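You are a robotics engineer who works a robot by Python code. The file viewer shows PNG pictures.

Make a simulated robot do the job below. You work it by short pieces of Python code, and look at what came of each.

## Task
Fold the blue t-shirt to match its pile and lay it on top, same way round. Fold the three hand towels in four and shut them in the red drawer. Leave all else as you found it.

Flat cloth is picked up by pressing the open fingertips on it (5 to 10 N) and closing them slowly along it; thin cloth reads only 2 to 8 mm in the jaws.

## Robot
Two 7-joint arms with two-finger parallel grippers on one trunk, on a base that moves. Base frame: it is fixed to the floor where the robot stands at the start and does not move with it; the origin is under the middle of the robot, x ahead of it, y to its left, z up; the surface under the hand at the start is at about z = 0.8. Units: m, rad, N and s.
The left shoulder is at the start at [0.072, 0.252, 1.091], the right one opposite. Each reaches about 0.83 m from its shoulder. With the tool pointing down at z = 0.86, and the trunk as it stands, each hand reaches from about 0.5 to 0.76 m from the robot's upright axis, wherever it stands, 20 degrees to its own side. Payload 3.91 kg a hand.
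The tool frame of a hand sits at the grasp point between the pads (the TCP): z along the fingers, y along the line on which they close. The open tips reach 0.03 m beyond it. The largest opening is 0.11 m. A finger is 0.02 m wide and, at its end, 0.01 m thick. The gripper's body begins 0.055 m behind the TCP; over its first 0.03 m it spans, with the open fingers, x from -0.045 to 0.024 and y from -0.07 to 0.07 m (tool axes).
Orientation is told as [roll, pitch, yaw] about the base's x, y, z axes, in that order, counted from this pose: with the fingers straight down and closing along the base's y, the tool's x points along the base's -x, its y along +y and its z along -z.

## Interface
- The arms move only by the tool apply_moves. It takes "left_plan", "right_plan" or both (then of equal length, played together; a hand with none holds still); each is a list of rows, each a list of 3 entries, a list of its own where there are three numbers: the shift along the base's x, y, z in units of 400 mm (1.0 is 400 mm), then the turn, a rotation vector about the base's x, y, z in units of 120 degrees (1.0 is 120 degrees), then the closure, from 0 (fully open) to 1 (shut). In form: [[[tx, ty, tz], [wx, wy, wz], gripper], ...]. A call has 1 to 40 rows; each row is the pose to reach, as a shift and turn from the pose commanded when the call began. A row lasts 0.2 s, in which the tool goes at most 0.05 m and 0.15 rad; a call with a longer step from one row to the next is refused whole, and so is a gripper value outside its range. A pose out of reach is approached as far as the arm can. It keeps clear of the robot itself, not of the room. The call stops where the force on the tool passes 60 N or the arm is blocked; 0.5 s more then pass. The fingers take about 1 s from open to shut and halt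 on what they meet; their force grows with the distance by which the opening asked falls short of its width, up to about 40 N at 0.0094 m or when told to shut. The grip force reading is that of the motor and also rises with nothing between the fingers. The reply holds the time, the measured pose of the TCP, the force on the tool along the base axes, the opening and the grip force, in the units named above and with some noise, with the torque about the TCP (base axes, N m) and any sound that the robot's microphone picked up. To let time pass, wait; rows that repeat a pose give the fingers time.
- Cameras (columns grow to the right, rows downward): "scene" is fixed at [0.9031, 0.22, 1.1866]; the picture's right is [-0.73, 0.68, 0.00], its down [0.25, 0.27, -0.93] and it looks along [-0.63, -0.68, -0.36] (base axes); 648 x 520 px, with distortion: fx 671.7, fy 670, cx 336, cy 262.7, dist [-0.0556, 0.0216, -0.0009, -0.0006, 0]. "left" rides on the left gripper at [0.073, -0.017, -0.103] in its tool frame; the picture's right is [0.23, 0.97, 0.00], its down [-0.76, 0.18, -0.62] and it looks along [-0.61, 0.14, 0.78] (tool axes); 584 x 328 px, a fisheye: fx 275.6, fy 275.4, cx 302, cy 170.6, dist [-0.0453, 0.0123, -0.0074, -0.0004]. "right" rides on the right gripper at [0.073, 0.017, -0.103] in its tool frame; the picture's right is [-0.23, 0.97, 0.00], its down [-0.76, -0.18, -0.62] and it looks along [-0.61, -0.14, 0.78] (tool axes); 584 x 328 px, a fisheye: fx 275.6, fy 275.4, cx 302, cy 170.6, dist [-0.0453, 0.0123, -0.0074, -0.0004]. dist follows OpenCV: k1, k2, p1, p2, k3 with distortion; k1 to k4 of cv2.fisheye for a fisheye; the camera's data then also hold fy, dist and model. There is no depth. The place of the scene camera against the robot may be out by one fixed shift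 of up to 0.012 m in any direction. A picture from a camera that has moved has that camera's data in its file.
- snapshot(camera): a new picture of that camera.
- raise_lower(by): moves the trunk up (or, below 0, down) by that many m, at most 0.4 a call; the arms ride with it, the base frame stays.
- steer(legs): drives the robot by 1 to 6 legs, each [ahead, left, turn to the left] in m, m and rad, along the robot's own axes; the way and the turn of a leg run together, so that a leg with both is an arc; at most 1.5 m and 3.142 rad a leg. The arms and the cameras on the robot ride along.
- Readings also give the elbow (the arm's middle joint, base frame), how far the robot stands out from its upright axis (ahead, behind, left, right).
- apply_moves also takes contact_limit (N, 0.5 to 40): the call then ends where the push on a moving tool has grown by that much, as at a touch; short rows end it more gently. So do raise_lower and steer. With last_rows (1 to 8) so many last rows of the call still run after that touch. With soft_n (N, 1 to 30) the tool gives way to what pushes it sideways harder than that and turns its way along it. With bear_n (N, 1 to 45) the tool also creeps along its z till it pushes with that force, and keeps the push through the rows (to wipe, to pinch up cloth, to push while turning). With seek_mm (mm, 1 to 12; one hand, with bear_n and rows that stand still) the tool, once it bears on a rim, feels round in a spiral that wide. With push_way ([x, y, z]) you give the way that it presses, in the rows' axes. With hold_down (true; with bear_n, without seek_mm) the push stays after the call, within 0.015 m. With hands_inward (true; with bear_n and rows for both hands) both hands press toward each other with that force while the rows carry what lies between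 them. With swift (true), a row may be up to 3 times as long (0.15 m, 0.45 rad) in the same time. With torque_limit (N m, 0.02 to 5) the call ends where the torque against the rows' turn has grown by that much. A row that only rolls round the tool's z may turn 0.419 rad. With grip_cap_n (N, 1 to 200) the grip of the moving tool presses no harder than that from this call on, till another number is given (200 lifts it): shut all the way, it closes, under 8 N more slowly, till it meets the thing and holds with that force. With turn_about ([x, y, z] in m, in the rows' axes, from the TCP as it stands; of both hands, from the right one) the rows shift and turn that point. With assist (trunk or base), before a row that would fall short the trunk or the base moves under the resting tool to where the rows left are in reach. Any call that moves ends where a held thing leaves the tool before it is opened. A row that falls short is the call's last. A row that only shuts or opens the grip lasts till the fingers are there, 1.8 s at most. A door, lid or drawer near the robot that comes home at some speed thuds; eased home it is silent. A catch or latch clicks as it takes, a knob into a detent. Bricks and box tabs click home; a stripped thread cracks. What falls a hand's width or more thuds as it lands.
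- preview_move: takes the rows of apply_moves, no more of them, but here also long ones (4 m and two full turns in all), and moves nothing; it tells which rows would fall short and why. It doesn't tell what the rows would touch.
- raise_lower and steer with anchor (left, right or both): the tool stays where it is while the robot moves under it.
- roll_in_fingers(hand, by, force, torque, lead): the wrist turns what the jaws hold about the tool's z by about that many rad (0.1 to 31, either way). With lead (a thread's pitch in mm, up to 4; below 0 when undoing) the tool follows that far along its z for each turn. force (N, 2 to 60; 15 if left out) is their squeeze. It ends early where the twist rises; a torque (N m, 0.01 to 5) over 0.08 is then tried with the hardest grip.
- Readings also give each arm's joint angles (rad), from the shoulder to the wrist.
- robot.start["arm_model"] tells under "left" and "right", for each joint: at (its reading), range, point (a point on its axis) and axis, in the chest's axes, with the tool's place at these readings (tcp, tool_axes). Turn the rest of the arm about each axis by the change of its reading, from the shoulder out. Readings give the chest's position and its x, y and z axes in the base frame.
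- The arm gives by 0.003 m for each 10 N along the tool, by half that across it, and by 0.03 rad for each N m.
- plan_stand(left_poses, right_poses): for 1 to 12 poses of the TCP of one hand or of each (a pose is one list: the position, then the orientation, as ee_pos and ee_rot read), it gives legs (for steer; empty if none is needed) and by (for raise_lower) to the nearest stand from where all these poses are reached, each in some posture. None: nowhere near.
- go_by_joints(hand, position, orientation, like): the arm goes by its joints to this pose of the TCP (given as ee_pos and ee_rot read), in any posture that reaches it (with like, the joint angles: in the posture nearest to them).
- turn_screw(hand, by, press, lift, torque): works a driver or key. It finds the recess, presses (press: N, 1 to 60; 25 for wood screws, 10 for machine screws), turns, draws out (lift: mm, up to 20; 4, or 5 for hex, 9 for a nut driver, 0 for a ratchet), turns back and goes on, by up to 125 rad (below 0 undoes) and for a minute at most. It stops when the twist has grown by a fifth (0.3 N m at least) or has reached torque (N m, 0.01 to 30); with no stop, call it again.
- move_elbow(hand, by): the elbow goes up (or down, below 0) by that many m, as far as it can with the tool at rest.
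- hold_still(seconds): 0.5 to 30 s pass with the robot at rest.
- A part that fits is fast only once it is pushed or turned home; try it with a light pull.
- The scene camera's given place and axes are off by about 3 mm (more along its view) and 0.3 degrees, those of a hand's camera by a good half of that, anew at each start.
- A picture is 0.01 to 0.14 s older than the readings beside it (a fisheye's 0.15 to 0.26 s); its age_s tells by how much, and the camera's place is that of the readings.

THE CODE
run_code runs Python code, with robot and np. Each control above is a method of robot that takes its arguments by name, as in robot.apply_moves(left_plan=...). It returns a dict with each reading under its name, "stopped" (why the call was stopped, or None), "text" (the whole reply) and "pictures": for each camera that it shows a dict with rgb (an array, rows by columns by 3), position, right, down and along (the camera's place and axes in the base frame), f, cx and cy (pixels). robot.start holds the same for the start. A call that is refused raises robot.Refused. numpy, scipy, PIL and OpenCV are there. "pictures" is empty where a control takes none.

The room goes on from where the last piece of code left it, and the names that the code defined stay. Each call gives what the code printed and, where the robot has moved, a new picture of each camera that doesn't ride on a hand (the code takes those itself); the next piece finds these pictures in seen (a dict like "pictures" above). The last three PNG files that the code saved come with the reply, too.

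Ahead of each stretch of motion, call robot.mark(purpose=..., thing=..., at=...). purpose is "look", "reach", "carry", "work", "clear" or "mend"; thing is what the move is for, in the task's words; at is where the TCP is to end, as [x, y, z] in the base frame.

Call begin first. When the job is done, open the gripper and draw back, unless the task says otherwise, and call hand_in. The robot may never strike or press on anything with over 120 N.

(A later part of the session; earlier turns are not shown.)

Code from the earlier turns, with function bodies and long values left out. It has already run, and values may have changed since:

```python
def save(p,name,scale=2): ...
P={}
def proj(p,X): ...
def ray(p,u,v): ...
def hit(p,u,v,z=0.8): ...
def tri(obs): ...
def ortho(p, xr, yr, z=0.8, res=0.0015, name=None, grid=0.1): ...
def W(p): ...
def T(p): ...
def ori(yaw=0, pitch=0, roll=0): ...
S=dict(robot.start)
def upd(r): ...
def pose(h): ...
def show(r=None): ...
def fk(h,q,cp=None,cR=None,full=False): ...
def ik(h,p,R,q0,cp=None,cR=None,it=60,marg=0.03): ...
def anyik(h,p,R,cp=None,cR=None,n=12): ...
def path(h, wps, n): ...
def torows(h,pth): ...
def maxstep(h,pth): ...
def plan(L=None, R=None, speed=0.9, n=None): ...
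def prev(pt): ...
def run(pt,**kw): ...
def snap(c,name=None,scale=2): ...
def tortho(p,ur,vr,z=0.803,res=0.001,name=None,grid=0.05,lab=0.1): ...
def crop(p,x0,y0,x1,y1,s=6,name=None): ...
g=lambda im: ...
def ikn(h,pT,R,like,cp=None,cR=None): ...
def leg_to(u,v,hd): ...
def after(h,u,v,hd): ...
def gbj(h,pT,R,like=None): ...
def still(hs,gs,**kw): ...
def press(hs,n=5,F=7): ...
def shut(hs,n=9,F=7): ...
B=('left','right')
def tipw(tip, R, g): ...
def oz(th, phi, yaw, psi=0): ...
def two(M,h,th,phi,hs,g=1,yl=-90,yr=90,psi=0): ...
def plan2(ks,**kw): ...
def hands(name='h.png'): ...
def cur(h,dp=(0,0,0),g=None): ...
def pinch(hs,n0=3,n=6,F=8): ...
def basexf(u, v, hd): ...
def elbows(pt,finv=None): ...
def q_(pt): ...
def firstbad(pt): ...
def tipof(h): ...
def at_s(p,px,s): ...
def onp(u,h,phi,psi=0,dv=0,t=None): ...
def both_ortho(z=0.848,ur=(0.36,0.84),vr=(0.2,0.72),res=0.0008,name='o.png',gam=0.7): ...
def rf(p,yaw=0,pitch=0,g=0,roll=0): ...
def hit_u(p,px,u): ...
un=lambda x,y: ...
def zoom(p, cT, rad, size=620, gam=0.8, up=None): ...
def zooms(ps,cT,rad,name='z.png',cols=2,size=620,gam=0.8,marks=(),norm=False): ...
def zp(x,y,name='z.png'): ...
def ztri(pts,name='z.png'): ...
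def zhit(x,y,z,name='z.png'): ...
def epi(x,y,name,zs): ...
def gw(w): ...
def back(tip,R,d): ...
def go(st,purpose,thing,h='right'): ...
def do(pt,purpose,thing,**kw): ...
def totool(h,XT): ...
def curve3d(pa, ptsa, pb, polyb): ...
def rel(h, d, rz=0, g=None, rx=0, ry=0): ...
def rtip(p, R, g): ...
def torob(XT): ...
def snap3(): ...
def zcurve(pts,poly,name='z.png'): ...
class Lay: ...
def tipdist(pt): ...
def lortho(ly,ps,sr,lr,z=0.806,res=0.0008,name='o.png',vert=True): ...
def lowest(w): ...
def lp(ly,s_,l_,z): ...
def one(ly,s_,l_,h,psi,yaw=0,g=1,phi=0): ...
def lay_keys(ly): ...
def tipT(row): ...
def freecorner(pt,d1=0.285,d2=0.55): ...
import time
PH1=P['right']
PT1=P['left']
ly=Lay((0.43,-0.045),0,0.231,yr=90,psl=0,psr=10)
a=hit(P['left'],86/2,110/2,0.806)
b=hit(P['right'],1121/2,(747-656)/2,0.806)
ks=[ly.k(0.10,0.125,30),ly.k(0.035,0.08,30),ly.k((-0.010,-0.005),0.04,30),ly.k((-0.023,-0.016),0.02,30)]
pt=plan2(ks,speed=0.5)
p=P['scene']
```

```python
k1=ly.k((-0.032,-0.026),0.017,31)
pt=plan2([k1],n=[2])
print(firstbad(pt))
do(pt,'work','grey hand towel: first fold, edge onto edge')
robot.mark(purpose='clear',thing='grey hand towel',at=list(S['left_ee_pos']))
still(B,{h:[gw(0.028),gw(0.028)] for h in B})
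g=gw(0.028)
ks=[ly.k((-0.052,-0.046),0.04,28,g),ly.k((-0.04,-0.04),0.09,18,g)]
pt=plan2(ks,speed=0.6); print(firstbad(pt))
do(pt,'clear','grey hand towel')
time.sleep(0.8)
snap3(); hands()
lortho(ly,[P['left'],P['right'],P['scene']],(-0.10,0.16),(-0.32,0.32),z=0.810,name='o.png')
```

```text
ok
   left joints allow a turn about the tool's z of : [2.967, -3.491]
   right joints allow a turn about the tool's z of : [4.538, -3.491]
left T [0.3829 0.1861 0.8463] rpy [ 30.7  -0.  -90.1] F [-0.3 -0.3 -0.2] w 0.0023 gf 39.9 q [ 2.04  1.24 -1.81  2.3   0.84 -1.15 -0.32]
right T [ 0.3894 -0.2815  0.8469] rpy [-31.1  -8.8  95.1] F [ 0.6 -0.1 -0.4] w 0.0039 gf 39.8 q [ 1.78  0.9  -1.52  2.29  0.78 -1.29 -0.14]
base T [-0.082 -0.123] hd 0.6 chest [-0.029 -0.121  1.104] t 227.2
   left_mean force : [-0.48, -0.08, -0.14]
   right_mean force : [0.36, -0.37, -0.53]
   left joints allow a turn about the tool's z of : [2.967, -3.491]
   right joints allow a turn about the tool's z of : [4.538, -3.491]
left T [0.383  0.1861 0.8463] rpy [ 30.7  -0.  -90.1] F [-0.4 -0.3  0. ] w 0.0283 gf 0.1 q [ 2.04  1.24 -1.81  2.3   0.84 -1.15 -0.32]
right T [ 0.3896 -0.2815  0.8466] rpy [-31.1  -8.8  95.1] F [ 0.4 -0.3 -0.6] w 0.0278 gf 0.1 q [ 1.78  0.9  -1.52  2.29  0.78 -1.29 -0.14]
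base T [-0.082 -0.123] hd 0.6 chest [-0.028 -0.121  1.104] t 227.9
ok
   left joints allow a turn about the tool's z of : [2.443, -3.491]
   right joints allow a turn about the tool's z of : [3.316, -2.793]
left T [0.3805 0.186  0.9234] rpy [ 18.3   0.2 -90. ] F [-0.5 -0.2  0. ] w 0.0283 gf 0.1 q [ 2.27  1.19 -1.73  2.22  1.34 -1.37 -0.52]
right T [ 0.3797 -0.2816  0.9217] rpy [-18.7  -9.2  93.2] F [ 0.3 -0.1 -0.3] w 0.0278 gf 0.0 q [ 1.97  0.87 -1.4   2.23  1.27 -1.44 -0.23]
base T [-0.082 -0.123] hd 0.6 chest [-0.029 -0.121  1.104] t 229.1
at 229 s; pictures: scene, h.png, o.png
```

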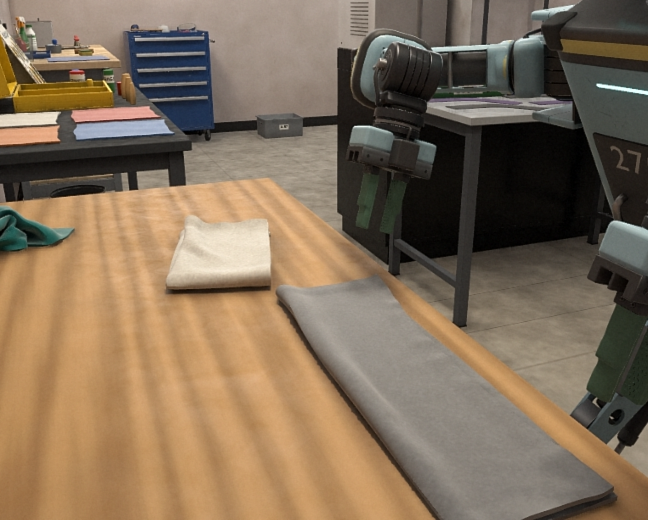

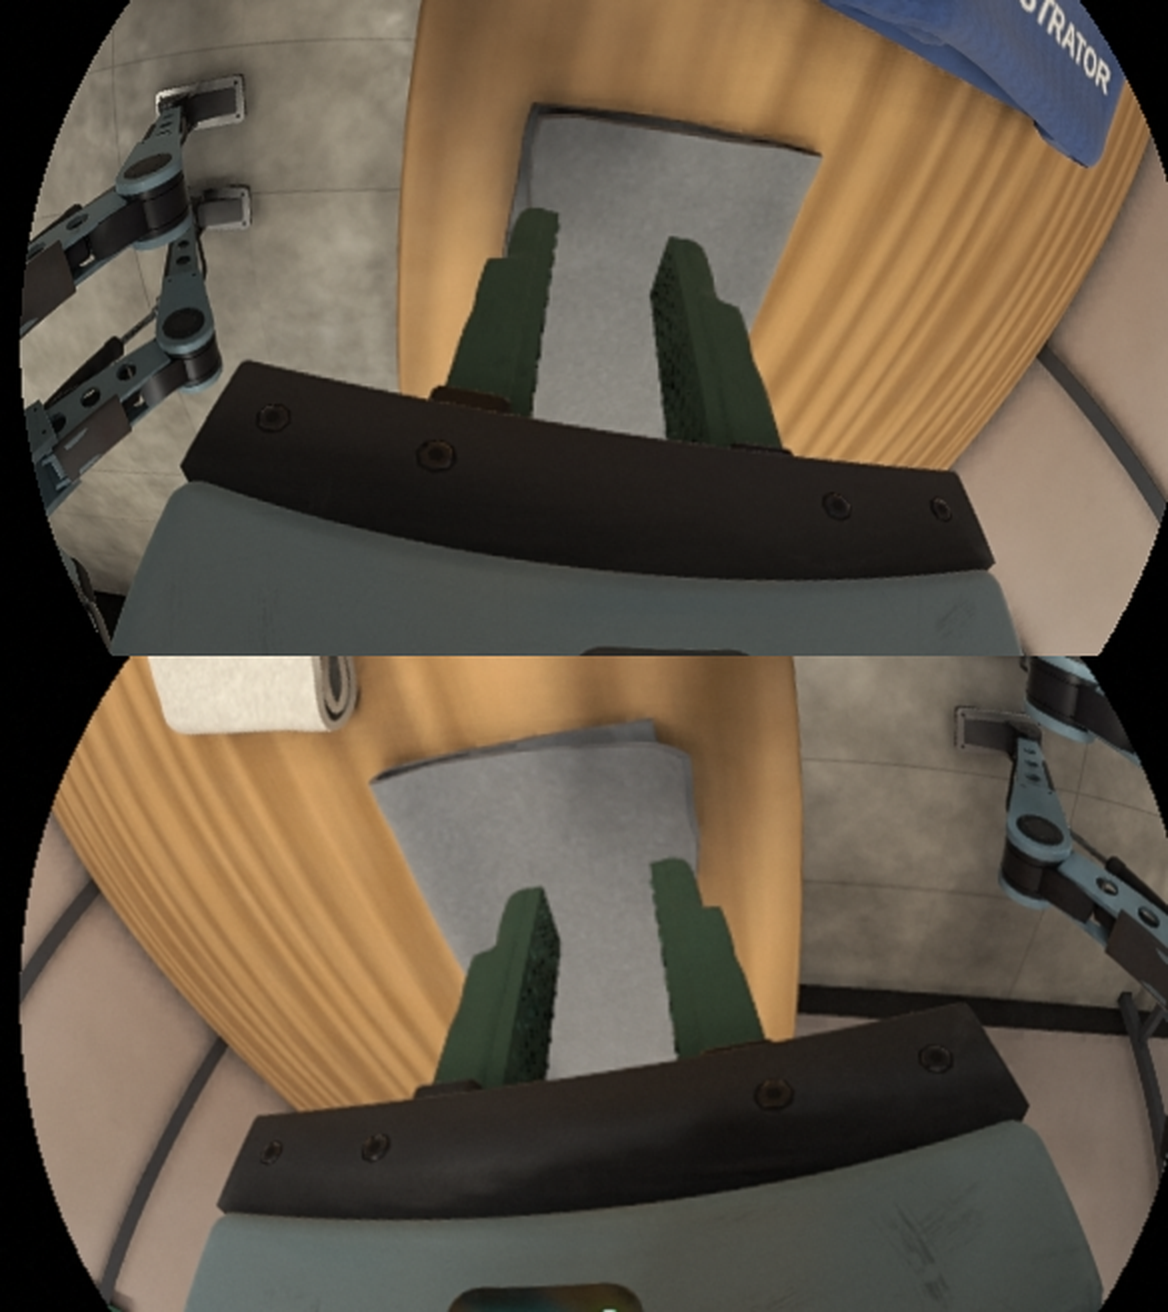

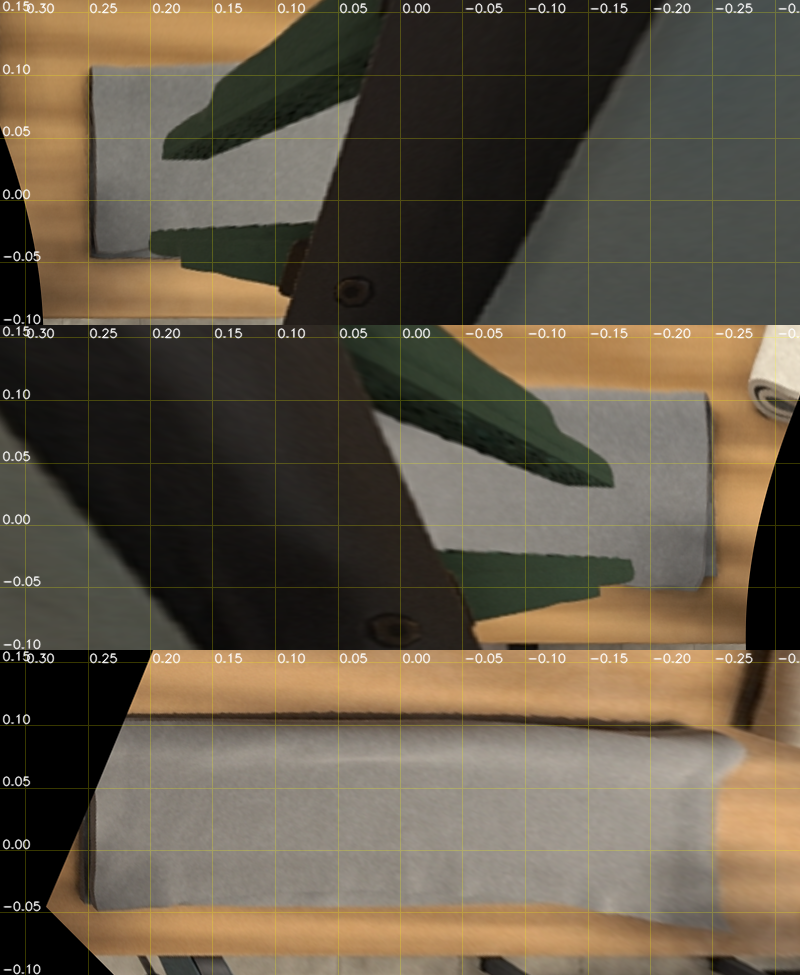

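```python
zooms([PH1,PT1,P['scene']],(0.86,-0.70,0.82),0.17,'z.png',cols=2,size=620,gam=0.8)
tortho(PH1,(0.68,1.12),(-0.97,-0.5),z=0.81,res=0.0006,name='o.png')
```

```text
at 229 s; pictures: z.png, o.png
```

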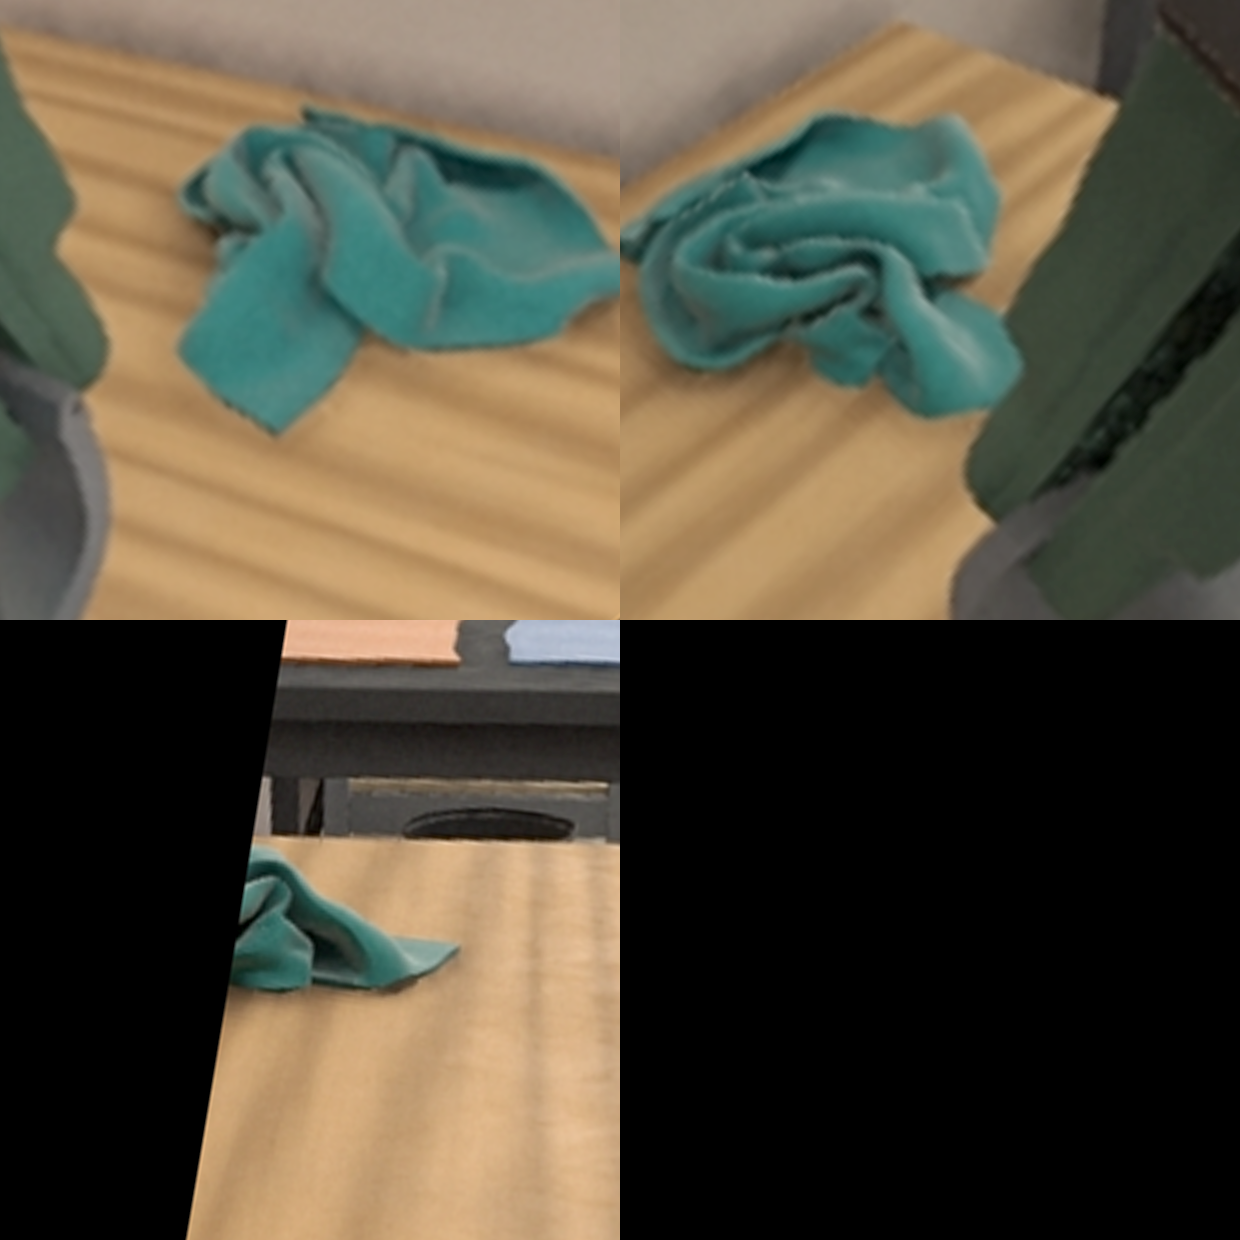

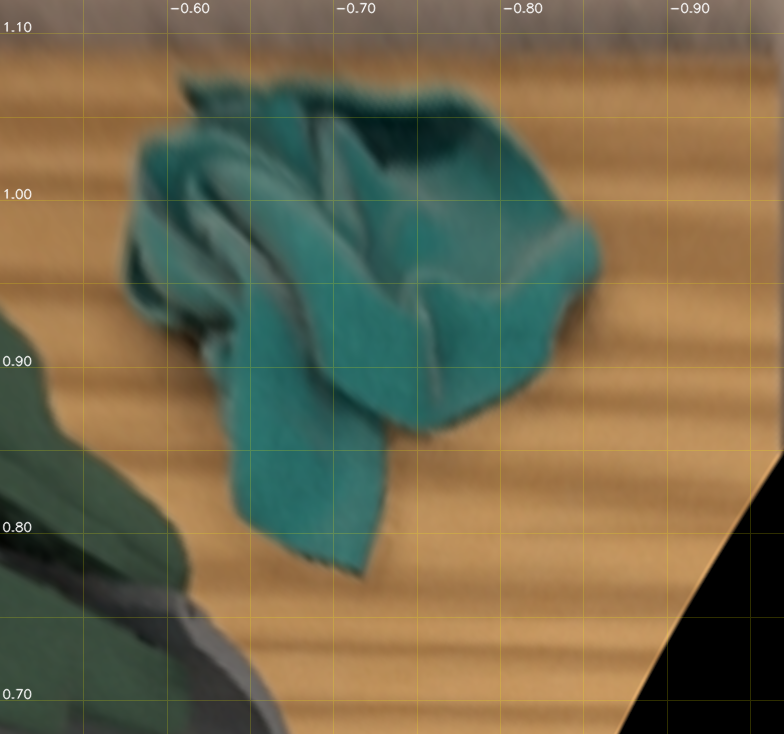

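```python
def fold2(ly,s,Lp,Lm,g0=gw(0.046)):
    # Lp: +l end, Lm: -l end
    m=(Lp+Lm)/2; r=(Lp-Lm)/2
    pre=[one(ly,s,Lp-0.012,0.045,-10,0,g0),one(ly,s,Lp-0.015,0.009,-10,0,g0)]
    arc=[one(ly,s,m+r-0.043,0.06,-8),one(ly,s,m+0.115,0.145,0),one(ly,s,m,0.175,12),one(ly,s,m-0.11,0.135,25),one(ly,s,m-0.18,0.075,35),one(ly,s,Lm+0.032,0.03,40)]
    return pre,arc
pre,arc=fold2(ly,0.03,0.249,-0.25)
for st in [(-0.02,-0.30,0),(0.0,-0.33,0),(-0.04,-0.33,0),(-0.03,-0.25,-10),(0.0,-0.30,-8)]:
    f,finv=basexf(*st)
    Ls=[f(k) for k in pre+arc]
    pt=plan(L=Ls,R=[rtip([0.45,-0.36,0.98],oz(0,15,45,0),gw(0.04))]*len(Ls),speed=1.0)
    print(st,len(pt['left']),firstbad(pt))
```

```text
(-0.02, -0.3, 0) 26 ok
(0.0, -0.33, 0) 26 ok
(-0.04, -0.33, 0) 26 ok
(-0.03, -0.25, -10) 27 ok
(0.0, -0.3, -8) 29 ok
at 229 s; pictures: scene
```

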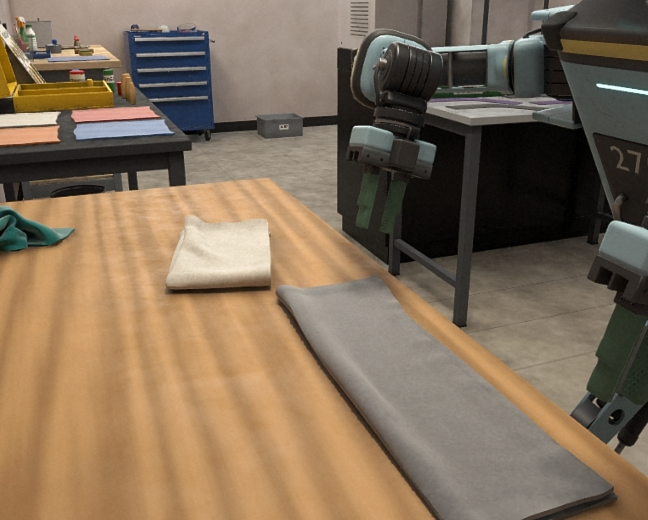

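```python
def go_a(st,purpose,thing,anchor):
    robot.mark(purpose=purpose,thing=thing,at=list(S[anchor+'_ee_pos']))
    r=robot.steer(legs=[leg_to(*st)] if not isinstance(leg_to(*st)[0],list) else leg_to(*st),anchor=anchor)
    upd(r); show() if show.__code__.co_argcount==0 else show(r)
    return r
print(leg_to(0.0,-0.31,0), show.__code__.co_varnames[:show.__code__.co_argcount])
f,finv=basexf(0.0,-0.31,0)
print(firstbad(plan(L=[f(cur('left'))])))
```

```text
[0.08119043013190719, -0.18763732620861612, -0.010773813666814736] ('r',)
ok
at 229 s; pictures: scene
```

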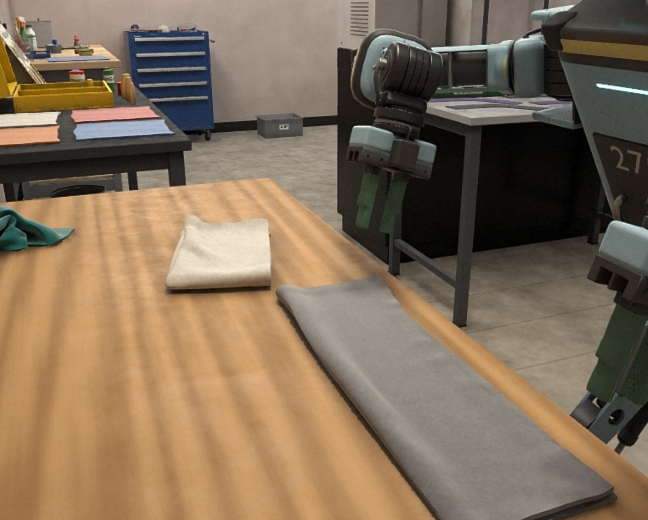

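```python
go_a((0.0,-0.31,0),'reach','grey hand towel: stand for the second fold','left')
pre,arc=fold2(ly,0.03,0.249,-0.25)
pt=plan(L=[pre[0]],R=[rtip([0.52,-0.35,0.98],oz(0,15,0,0),gw(0.04))],speed=0.9)
print(firstbad(pt))
do(pt,'reach','grey hand towel: middle of its left end')
time.sleep(0.4)
snap3(); hands()
lortho(ly,[P['left'],P['scene']],(-0.10,0.16),(0.1,0.32),z=0.810,res=0.0005,name='o.png')
```

```text
left T [0.3783 0.1869 0.9228] rpy [ 18.2   0.3 -90.2] F [-0.6 -0.2 -0.1] w 0.0283 gf 0.0 q [ 2.29  1.8  -1.7   2.18  1.44 -1.35 -1.18]
right T [ 0.4572 -0.4726  0.9212] rpy [-18.5  -9.2  92.6] F [ 0.2 -0.2 -0.7] w 0.0278 gf 0.0 q [ 1.97  0.87 -1.4   2.23  1.27 -1.44 -0.24]
base T [-0.007 -0.311] hd -0.2 chest [ 0.05  -0.308  1.104] t 234.0
ok
   left joints allow a turn about the tool's z of : [3.142, -2.793]
   right joints allow a turn about the tool's z of : [2.094, -3.665]
left T [0.4593 0.1978 0.8785] rpy [-10.1  -0.1   0.1] F [-0.5  0.  -0.2] w 0.0465 gf 0.1 q [ 2.2   1.4  -1.77  1.62  1.76 -1.43  0.2 ]
right T [ 0.5039 -0.6631  1.0098] rpy [ -0.1 -15.2  -0.3] F [ 0.2 -0.  -0.8] w 0.0398 gf 0.2 q [ 2.06  1.15 -1.22  1.94  1.48 -1.69  0.77]
base T [-0.007 -0.311] hd -0.2 chest [ 0.05  -0.308  1.104] t 237.2
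at 237 s; pictures: scene, h.png, o.png
```

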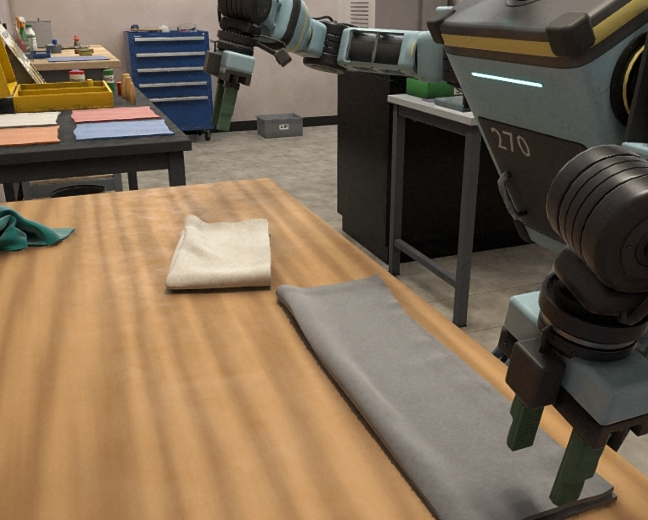

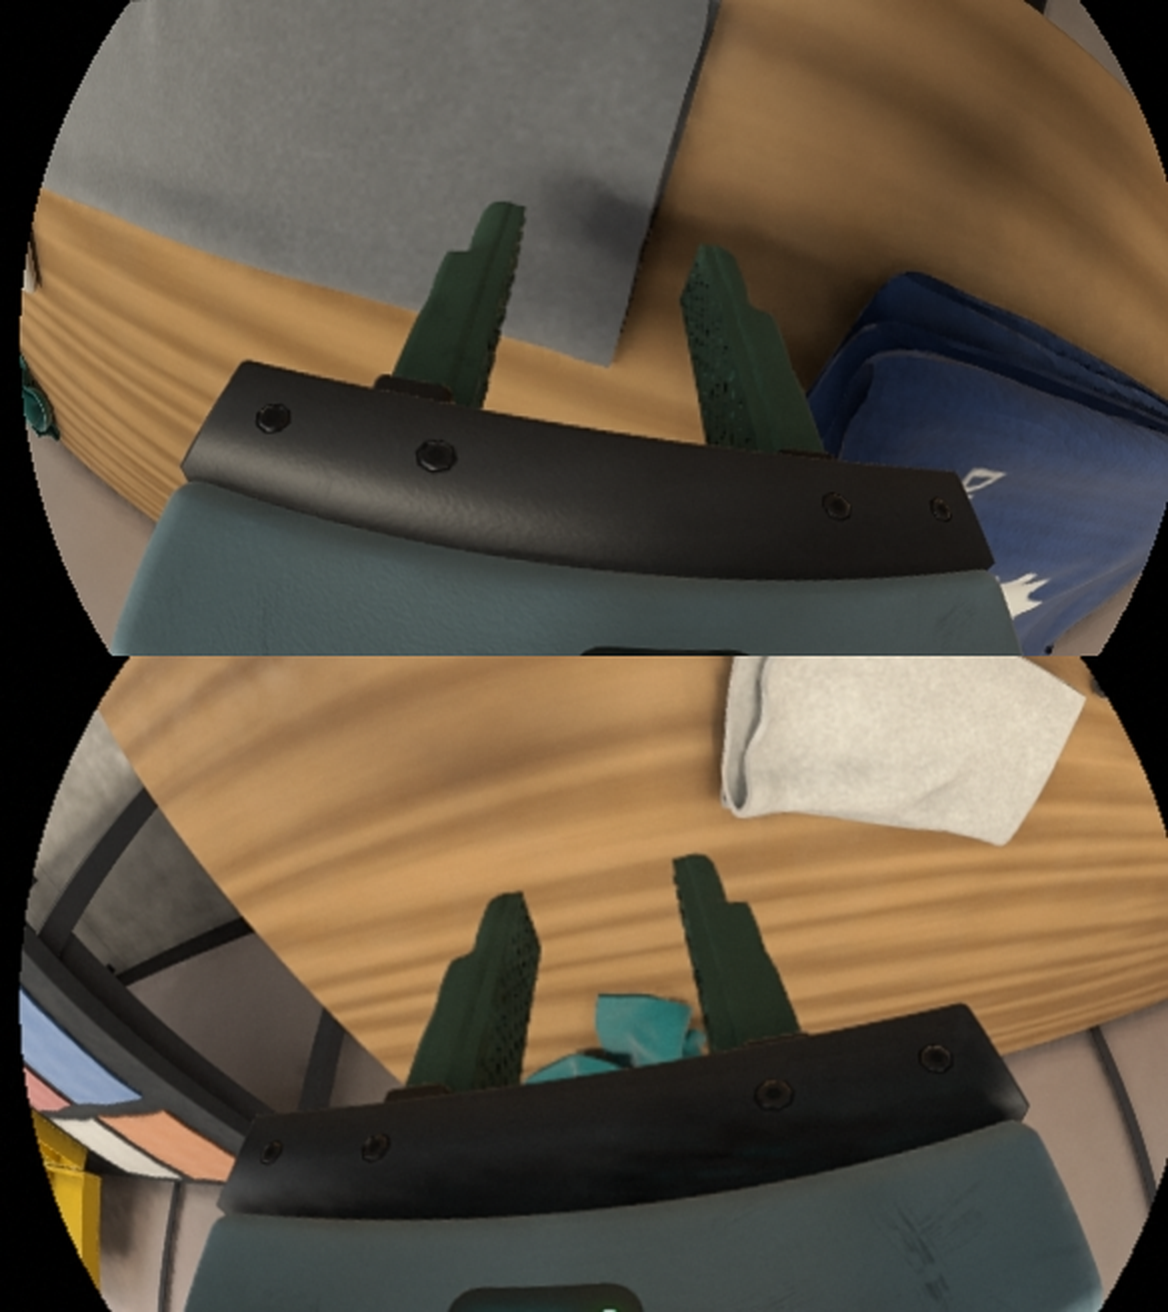

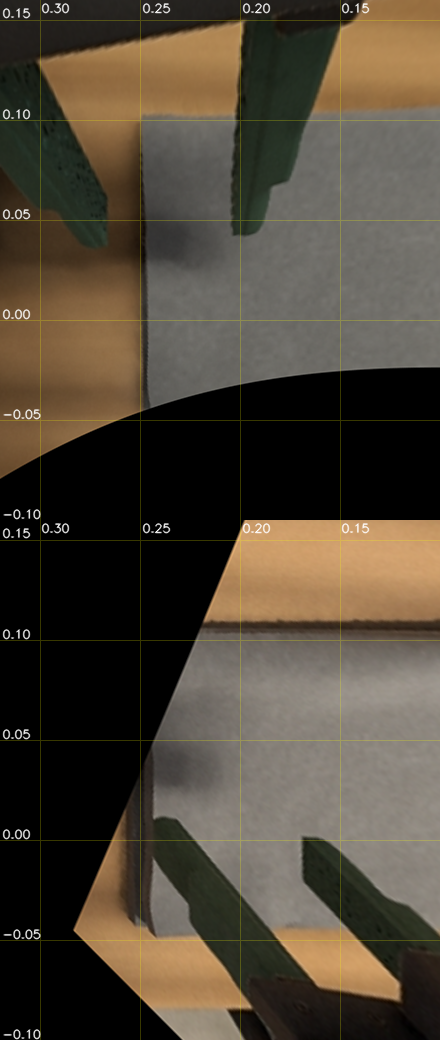

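```python
PR2=P['right']
pt=plan(L=[pre[1]],speed=0.5)
do(pt,'reach','grey hand towel: middle of its left end')
robot.mark(purpose='reach',thing='grey hand towel: pinch both layers',at=list(S['left_ee_pos']))
pinch(('left',),n0=3,n=5,F=7)
print(S['left_grip_width'], ly.loc(tipof('left')), tipof('left'))
snap3(); hands()
```

```text
left joints allow a turn about the tool's z of : [3.142, -2.793]
left T [0.4605 0.1933 0.8425] rpy [-10.1  -0.1  -0.1] F [-0.6 -0.2 -0.2] w 0.0465 gf 0.0 q [ 2.12  1.38 -1.79  1.61  1.74 -1.34  0.19]
right T [ 0.504  -0.663   1.0095] rpy [ -0.1 -15.2  -0.2] F [ 0.2 -0.  -0.9] w 0.0398 gf 0.0 q [ 2.06  1.15 -1.22  1.94  1.48 -1.69  0.76]
base T [-0.007 -0.311] hd -0.2 chest [ 0.05  -0.308  1.104] t 238.1
   left_mean force : [-1.15, 0.5, 4.65]
   right_mean force : [0.2, -0.14, -0.74]
   left joints allow a turn about the tool's z of : [3.142, -2.793]
left T [0.4604 0.1904 0.8356] rpy [-10.2  -0.1  -0.1] F [-1.3 -1.7  7.3] w 0.0097 gf 35.8 q [ 2.1   1.38 -1.79  1.61  1.74 -1.32  0.19]
right T [ 0.5035 -0.6635  1.0095] rpy [ -0.1 -15.2  -0.2] F [ 0.3 -0.1 -0.6] w 0.0398 gf 0.0 q [ 2.06  1.15 -1.22  1.94  1.48 -1.69  0.76]
base T [-0.007 -0.311] hd -0.2 chest [ 0.05  -0.308  1.104] t 240.8
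0.0097 [0.0304 0.23  ] [0.46043473 0.18504879 0.80607407]
at 241 s; pictures: scene, h.png
```

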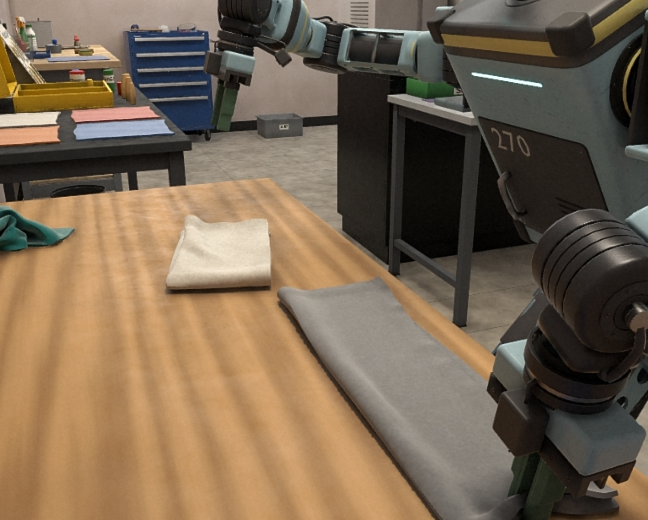

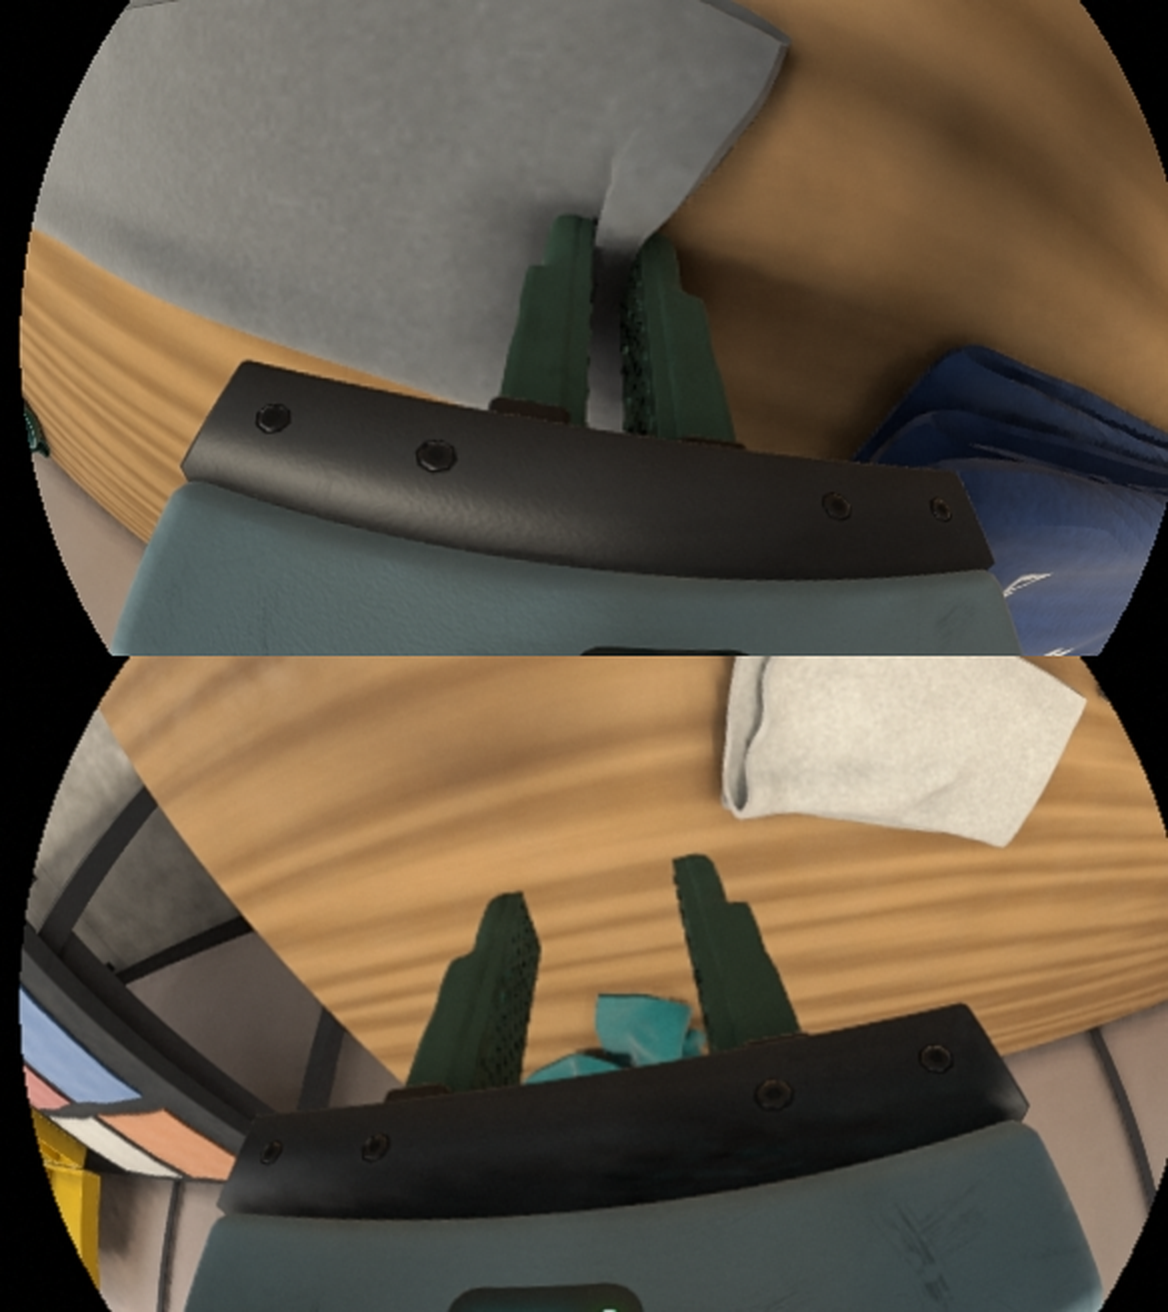

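```python
pt=plan(L=arc[:5],speed=0.6)
print(firstbad(pt))
do(pt,'work','grey hand towel: second fold')
time.sleep(0.4)
snap3(); hands()
lortho(ly,[P['left'],P['scene']],(-0.10,0.16),(-0.32,0.1),z=0.810,res=0.0005,name='o.png')
```

```text
ok
   left joints allow a turn about the tool's z of : [4.363, -1.571]
left T [ 0.46   -0.2407  0.9003] rpy [35.1 -0.   0.3] F [-0.7  0.1 -0.2] w 0.0078 gf 29.4 q [ 2.37  0.04 -2.    1.58  1.78 -1.77  1.45]
right T [ 0.5039 -0.6625  1.0098] rpy [ -0.1 -15.2  -0.1] F [ 0.4 -0.4 -0.4] w 0.0398 gf 0.1 q [ 2.07  1.15 -1.22  1.94  1.48 -1.68  0.76]
base T [-0.007 -0.311] hd -0.2 chest [ 0.05  -0.307  1.104] t 244.9
at 245 s; pictures: scene, h.png, o.png
```

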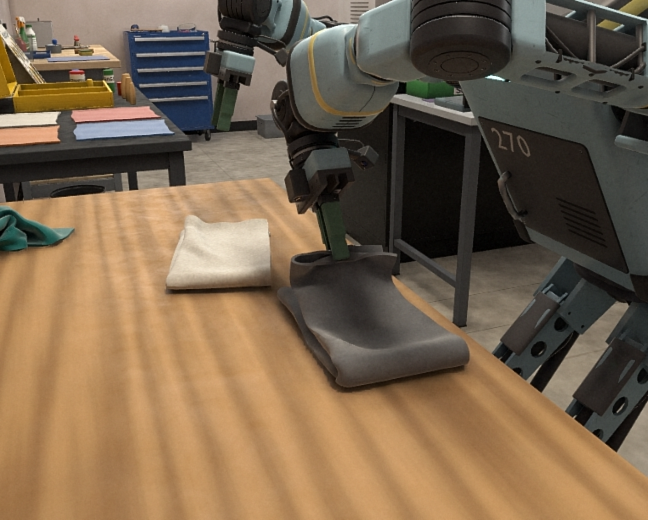

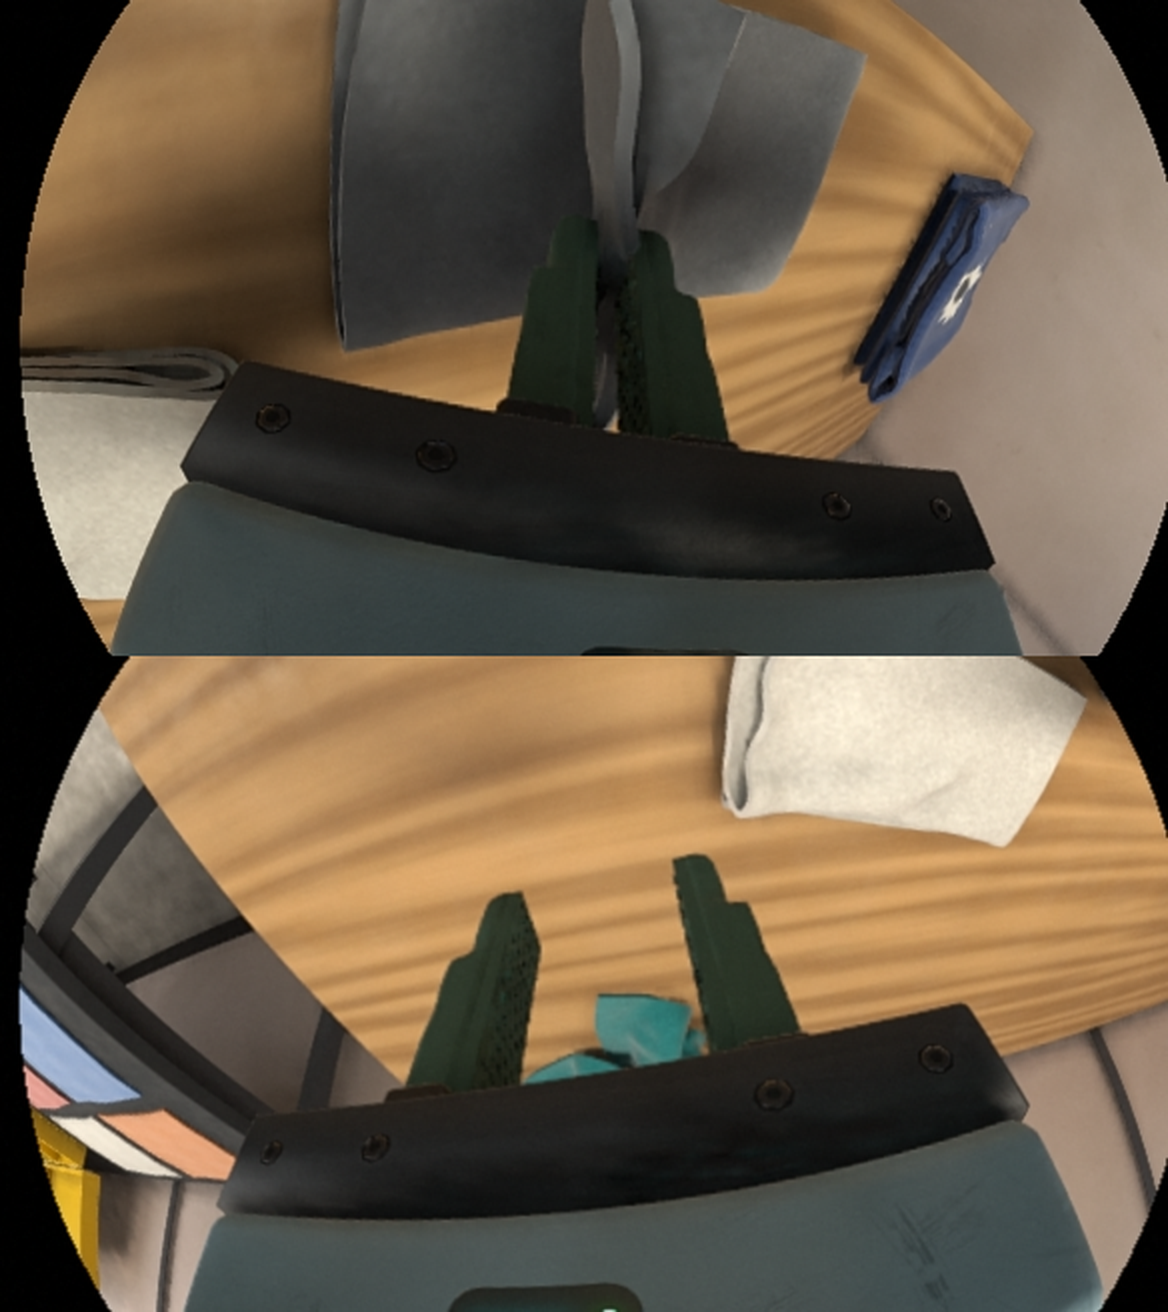

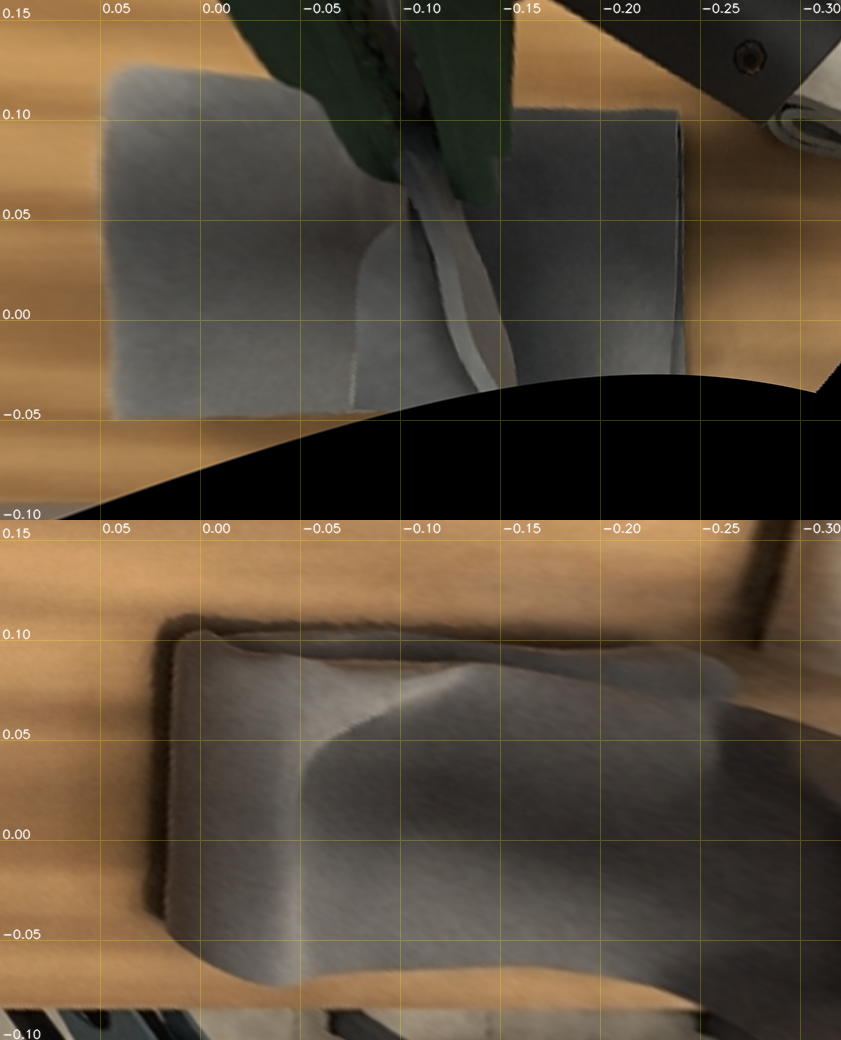

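```python
pt=plan(L=[one(ly,0.03,-0.214,0.03,40)],speed=0.45)
do(pt,'work','grey hand towel: second fold')
robot.mark(purpose='clear',thing='grey hand towel',at=list(S['left_ee_pos']))
still(('left',),{'left':[gw(0.03),gw(0.03)]})
g=gw(0.03)
pt=plan(L=[one(ly,0.03,-0.245,0.05,36,0,g),one(ly,0.03,-0.25,0.11,22,0,g)],speed=0.6)
print(firstbad(pt))
do(pt,'clear','grey hand towel')
time.sleep(0.8)
snap3(); hands()
lortho(ly,[P['left'],P['scene']],(-0.10,0.16),(-0.32,0.1),z=0.816,res=0.0005,name='o.png')
```

```text
left joints allow a turn about the tool's z of : [4.363, -1.571]
left T [ 0.4597 -0.2786  0.8569] rpy [40.   0.1  0.1] F [-0.7  0.4  0.1] w 0.0078 gf 28.5 q [ 2.26 -0.14 -2.05  1.39  1.75 -1.81  1.44]
right T [ 0.5039 -0.6626  1.0097] rpy [ -0.1 -15.2  -0.2] F [ 0.2 -0.3 -0.5] w 0.0398 gf 0.0 q [ 2.07  1.15 -1.22  1.94  1.48 -1.68  0.76]
base T [-0.007 -0.311] hd -0.2 chest [ 0.05  -0.307  1.104] t 246.1
   left_mean force : [-0.51, 0.26, 0.1]
   right_mean force : [0.1, -0.32, -0.57]
   left joints allow a turn about the tool's z of : [4.363, -1.571]
left T [ 0.4598 -0.2787  0.857 ] rpy [40.   0.1  0.1] F [-0.6 -0.   0.2] w 0.0299 gf 0.1 q [ 2.26 -0.14 -2.05  1.39  1.75 -1.81  1.44]
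right T [ 0.504  -0.663   1.0095] rpy [ -0.1 -15.2  -0.2] F [ 0.3 -0.2 -0.5] w 0.0398 gf 0.1 q [ 2.07  1.15 -1.22  1.94  1.48 -1.68  0.76]
base T [-0.007 -0.311] hd -0.2 chest [ 0.05  -0.308  1.104] t 246.8
ok
   left joints allow a turn about the tool's z of : [4.363, -1.745]
left T [ 0.4599 -0.3061  0.9412] rpy [22.4 -0.2 -0.4] F [-0.7  0.1  0. ] w 0.0299 gf 0.1 q [ 2.4   0.   -1.85  1.51  1.83 -1.71  1.43]
right T [ 0.504  -0.663   1.0095] rpy [ -0.1 -15.2  -0.2] F [ 0.   0.  -0.6] w 0.0398 gf 0.0 q [ 2.06  1.15 -1.22  1.94  1.48 -1.68  0.76]
base T [-0.007 -0.311] hd -0.2 chest [ 0.05  -0.308  1.104] t 248.7
at 249 s; pictures: scene, h.png, o.png
```

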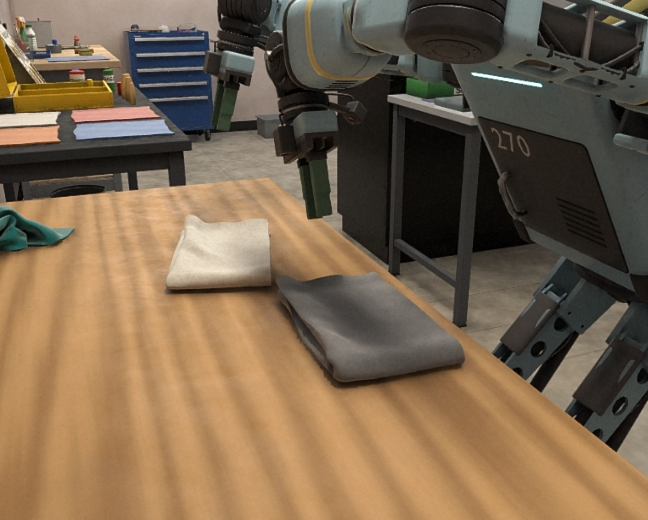

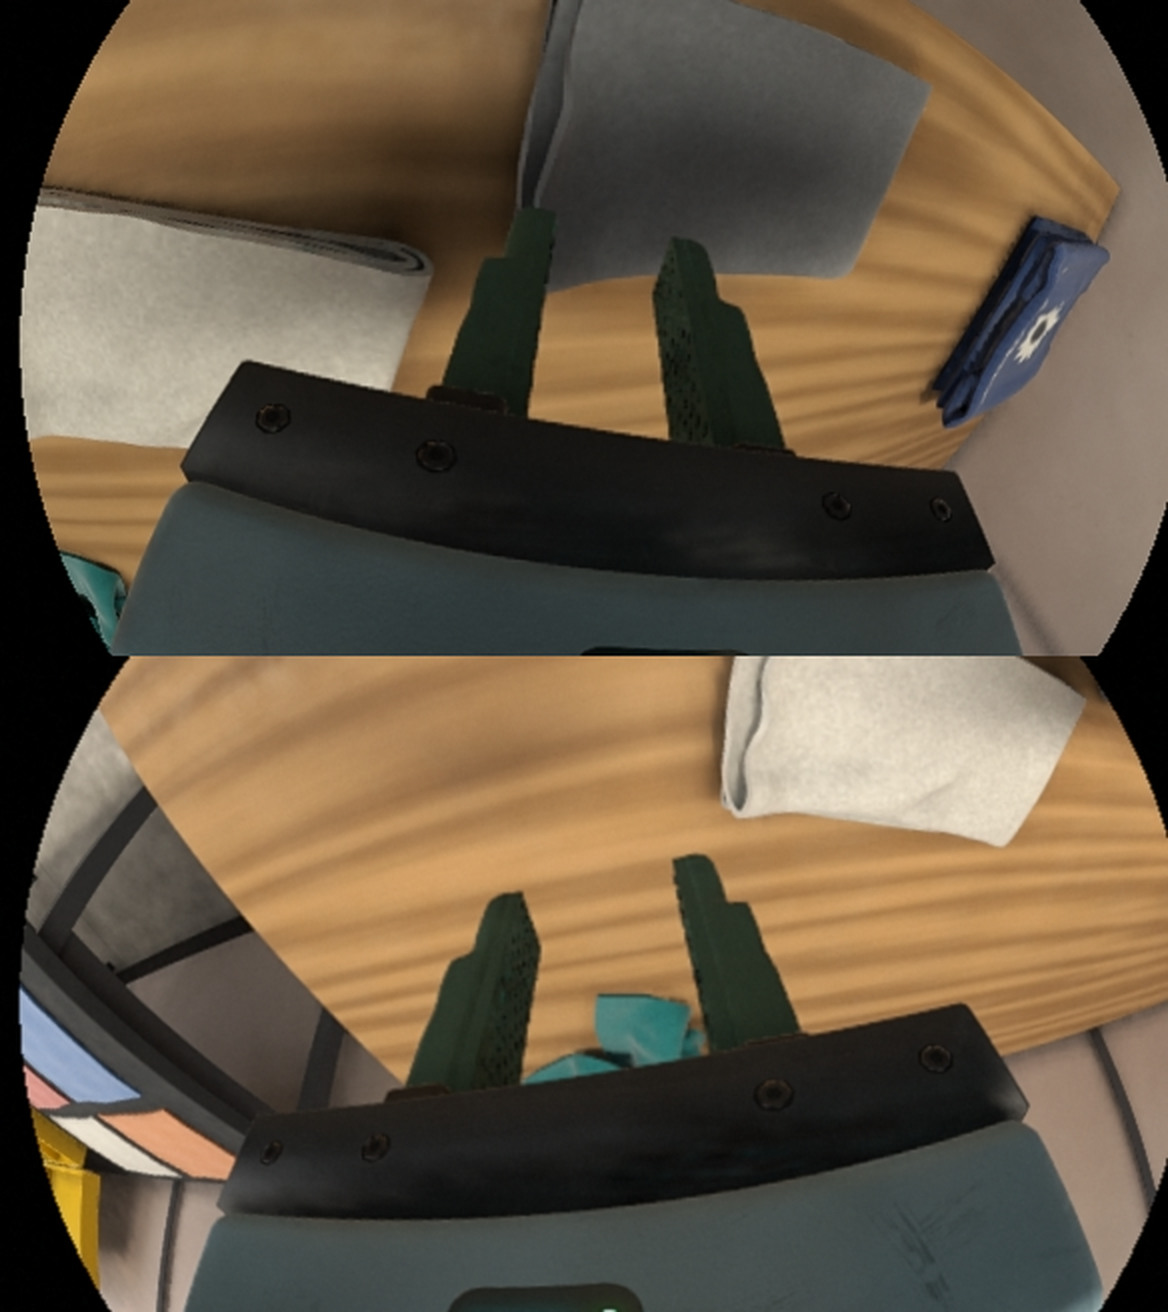

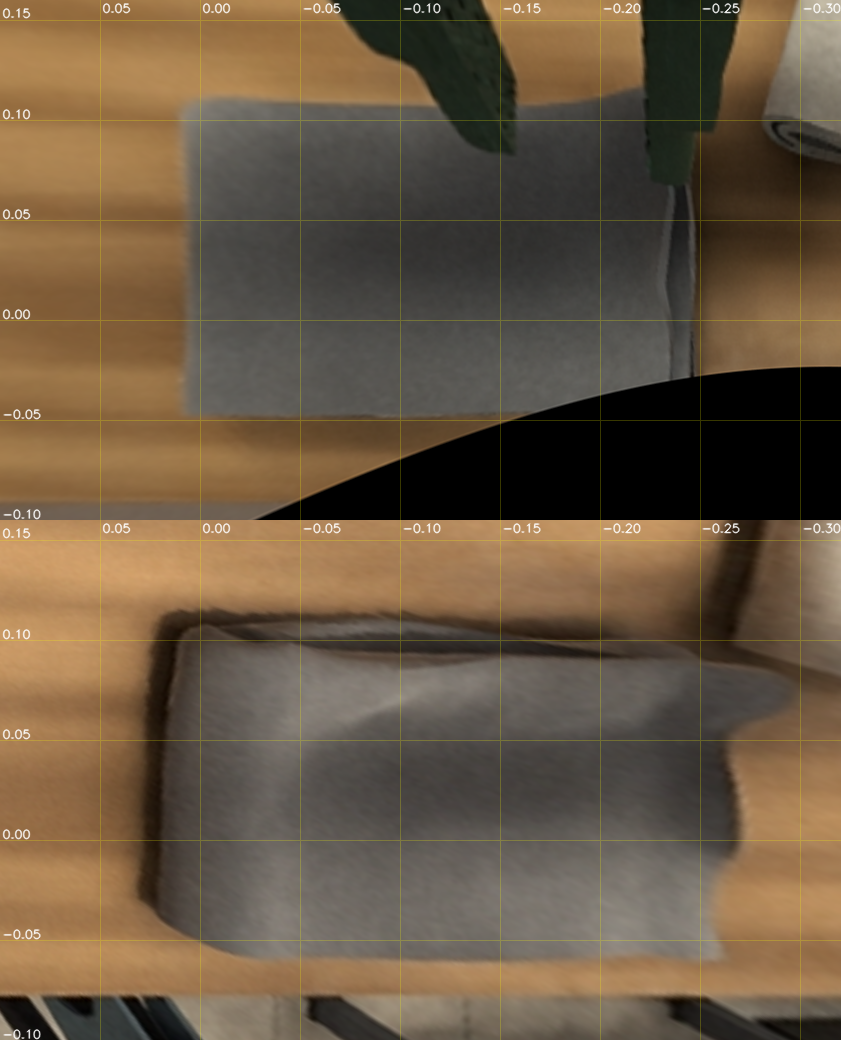

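```python
lyG=ly
zooms([PH1,P['right'],P['scene'],PT1],(0.80,-0.69,0.815),0.08,'z.png',cols=2,size=620,gam=0.8)
```

```text
at 249 s; pictures: z.png
```

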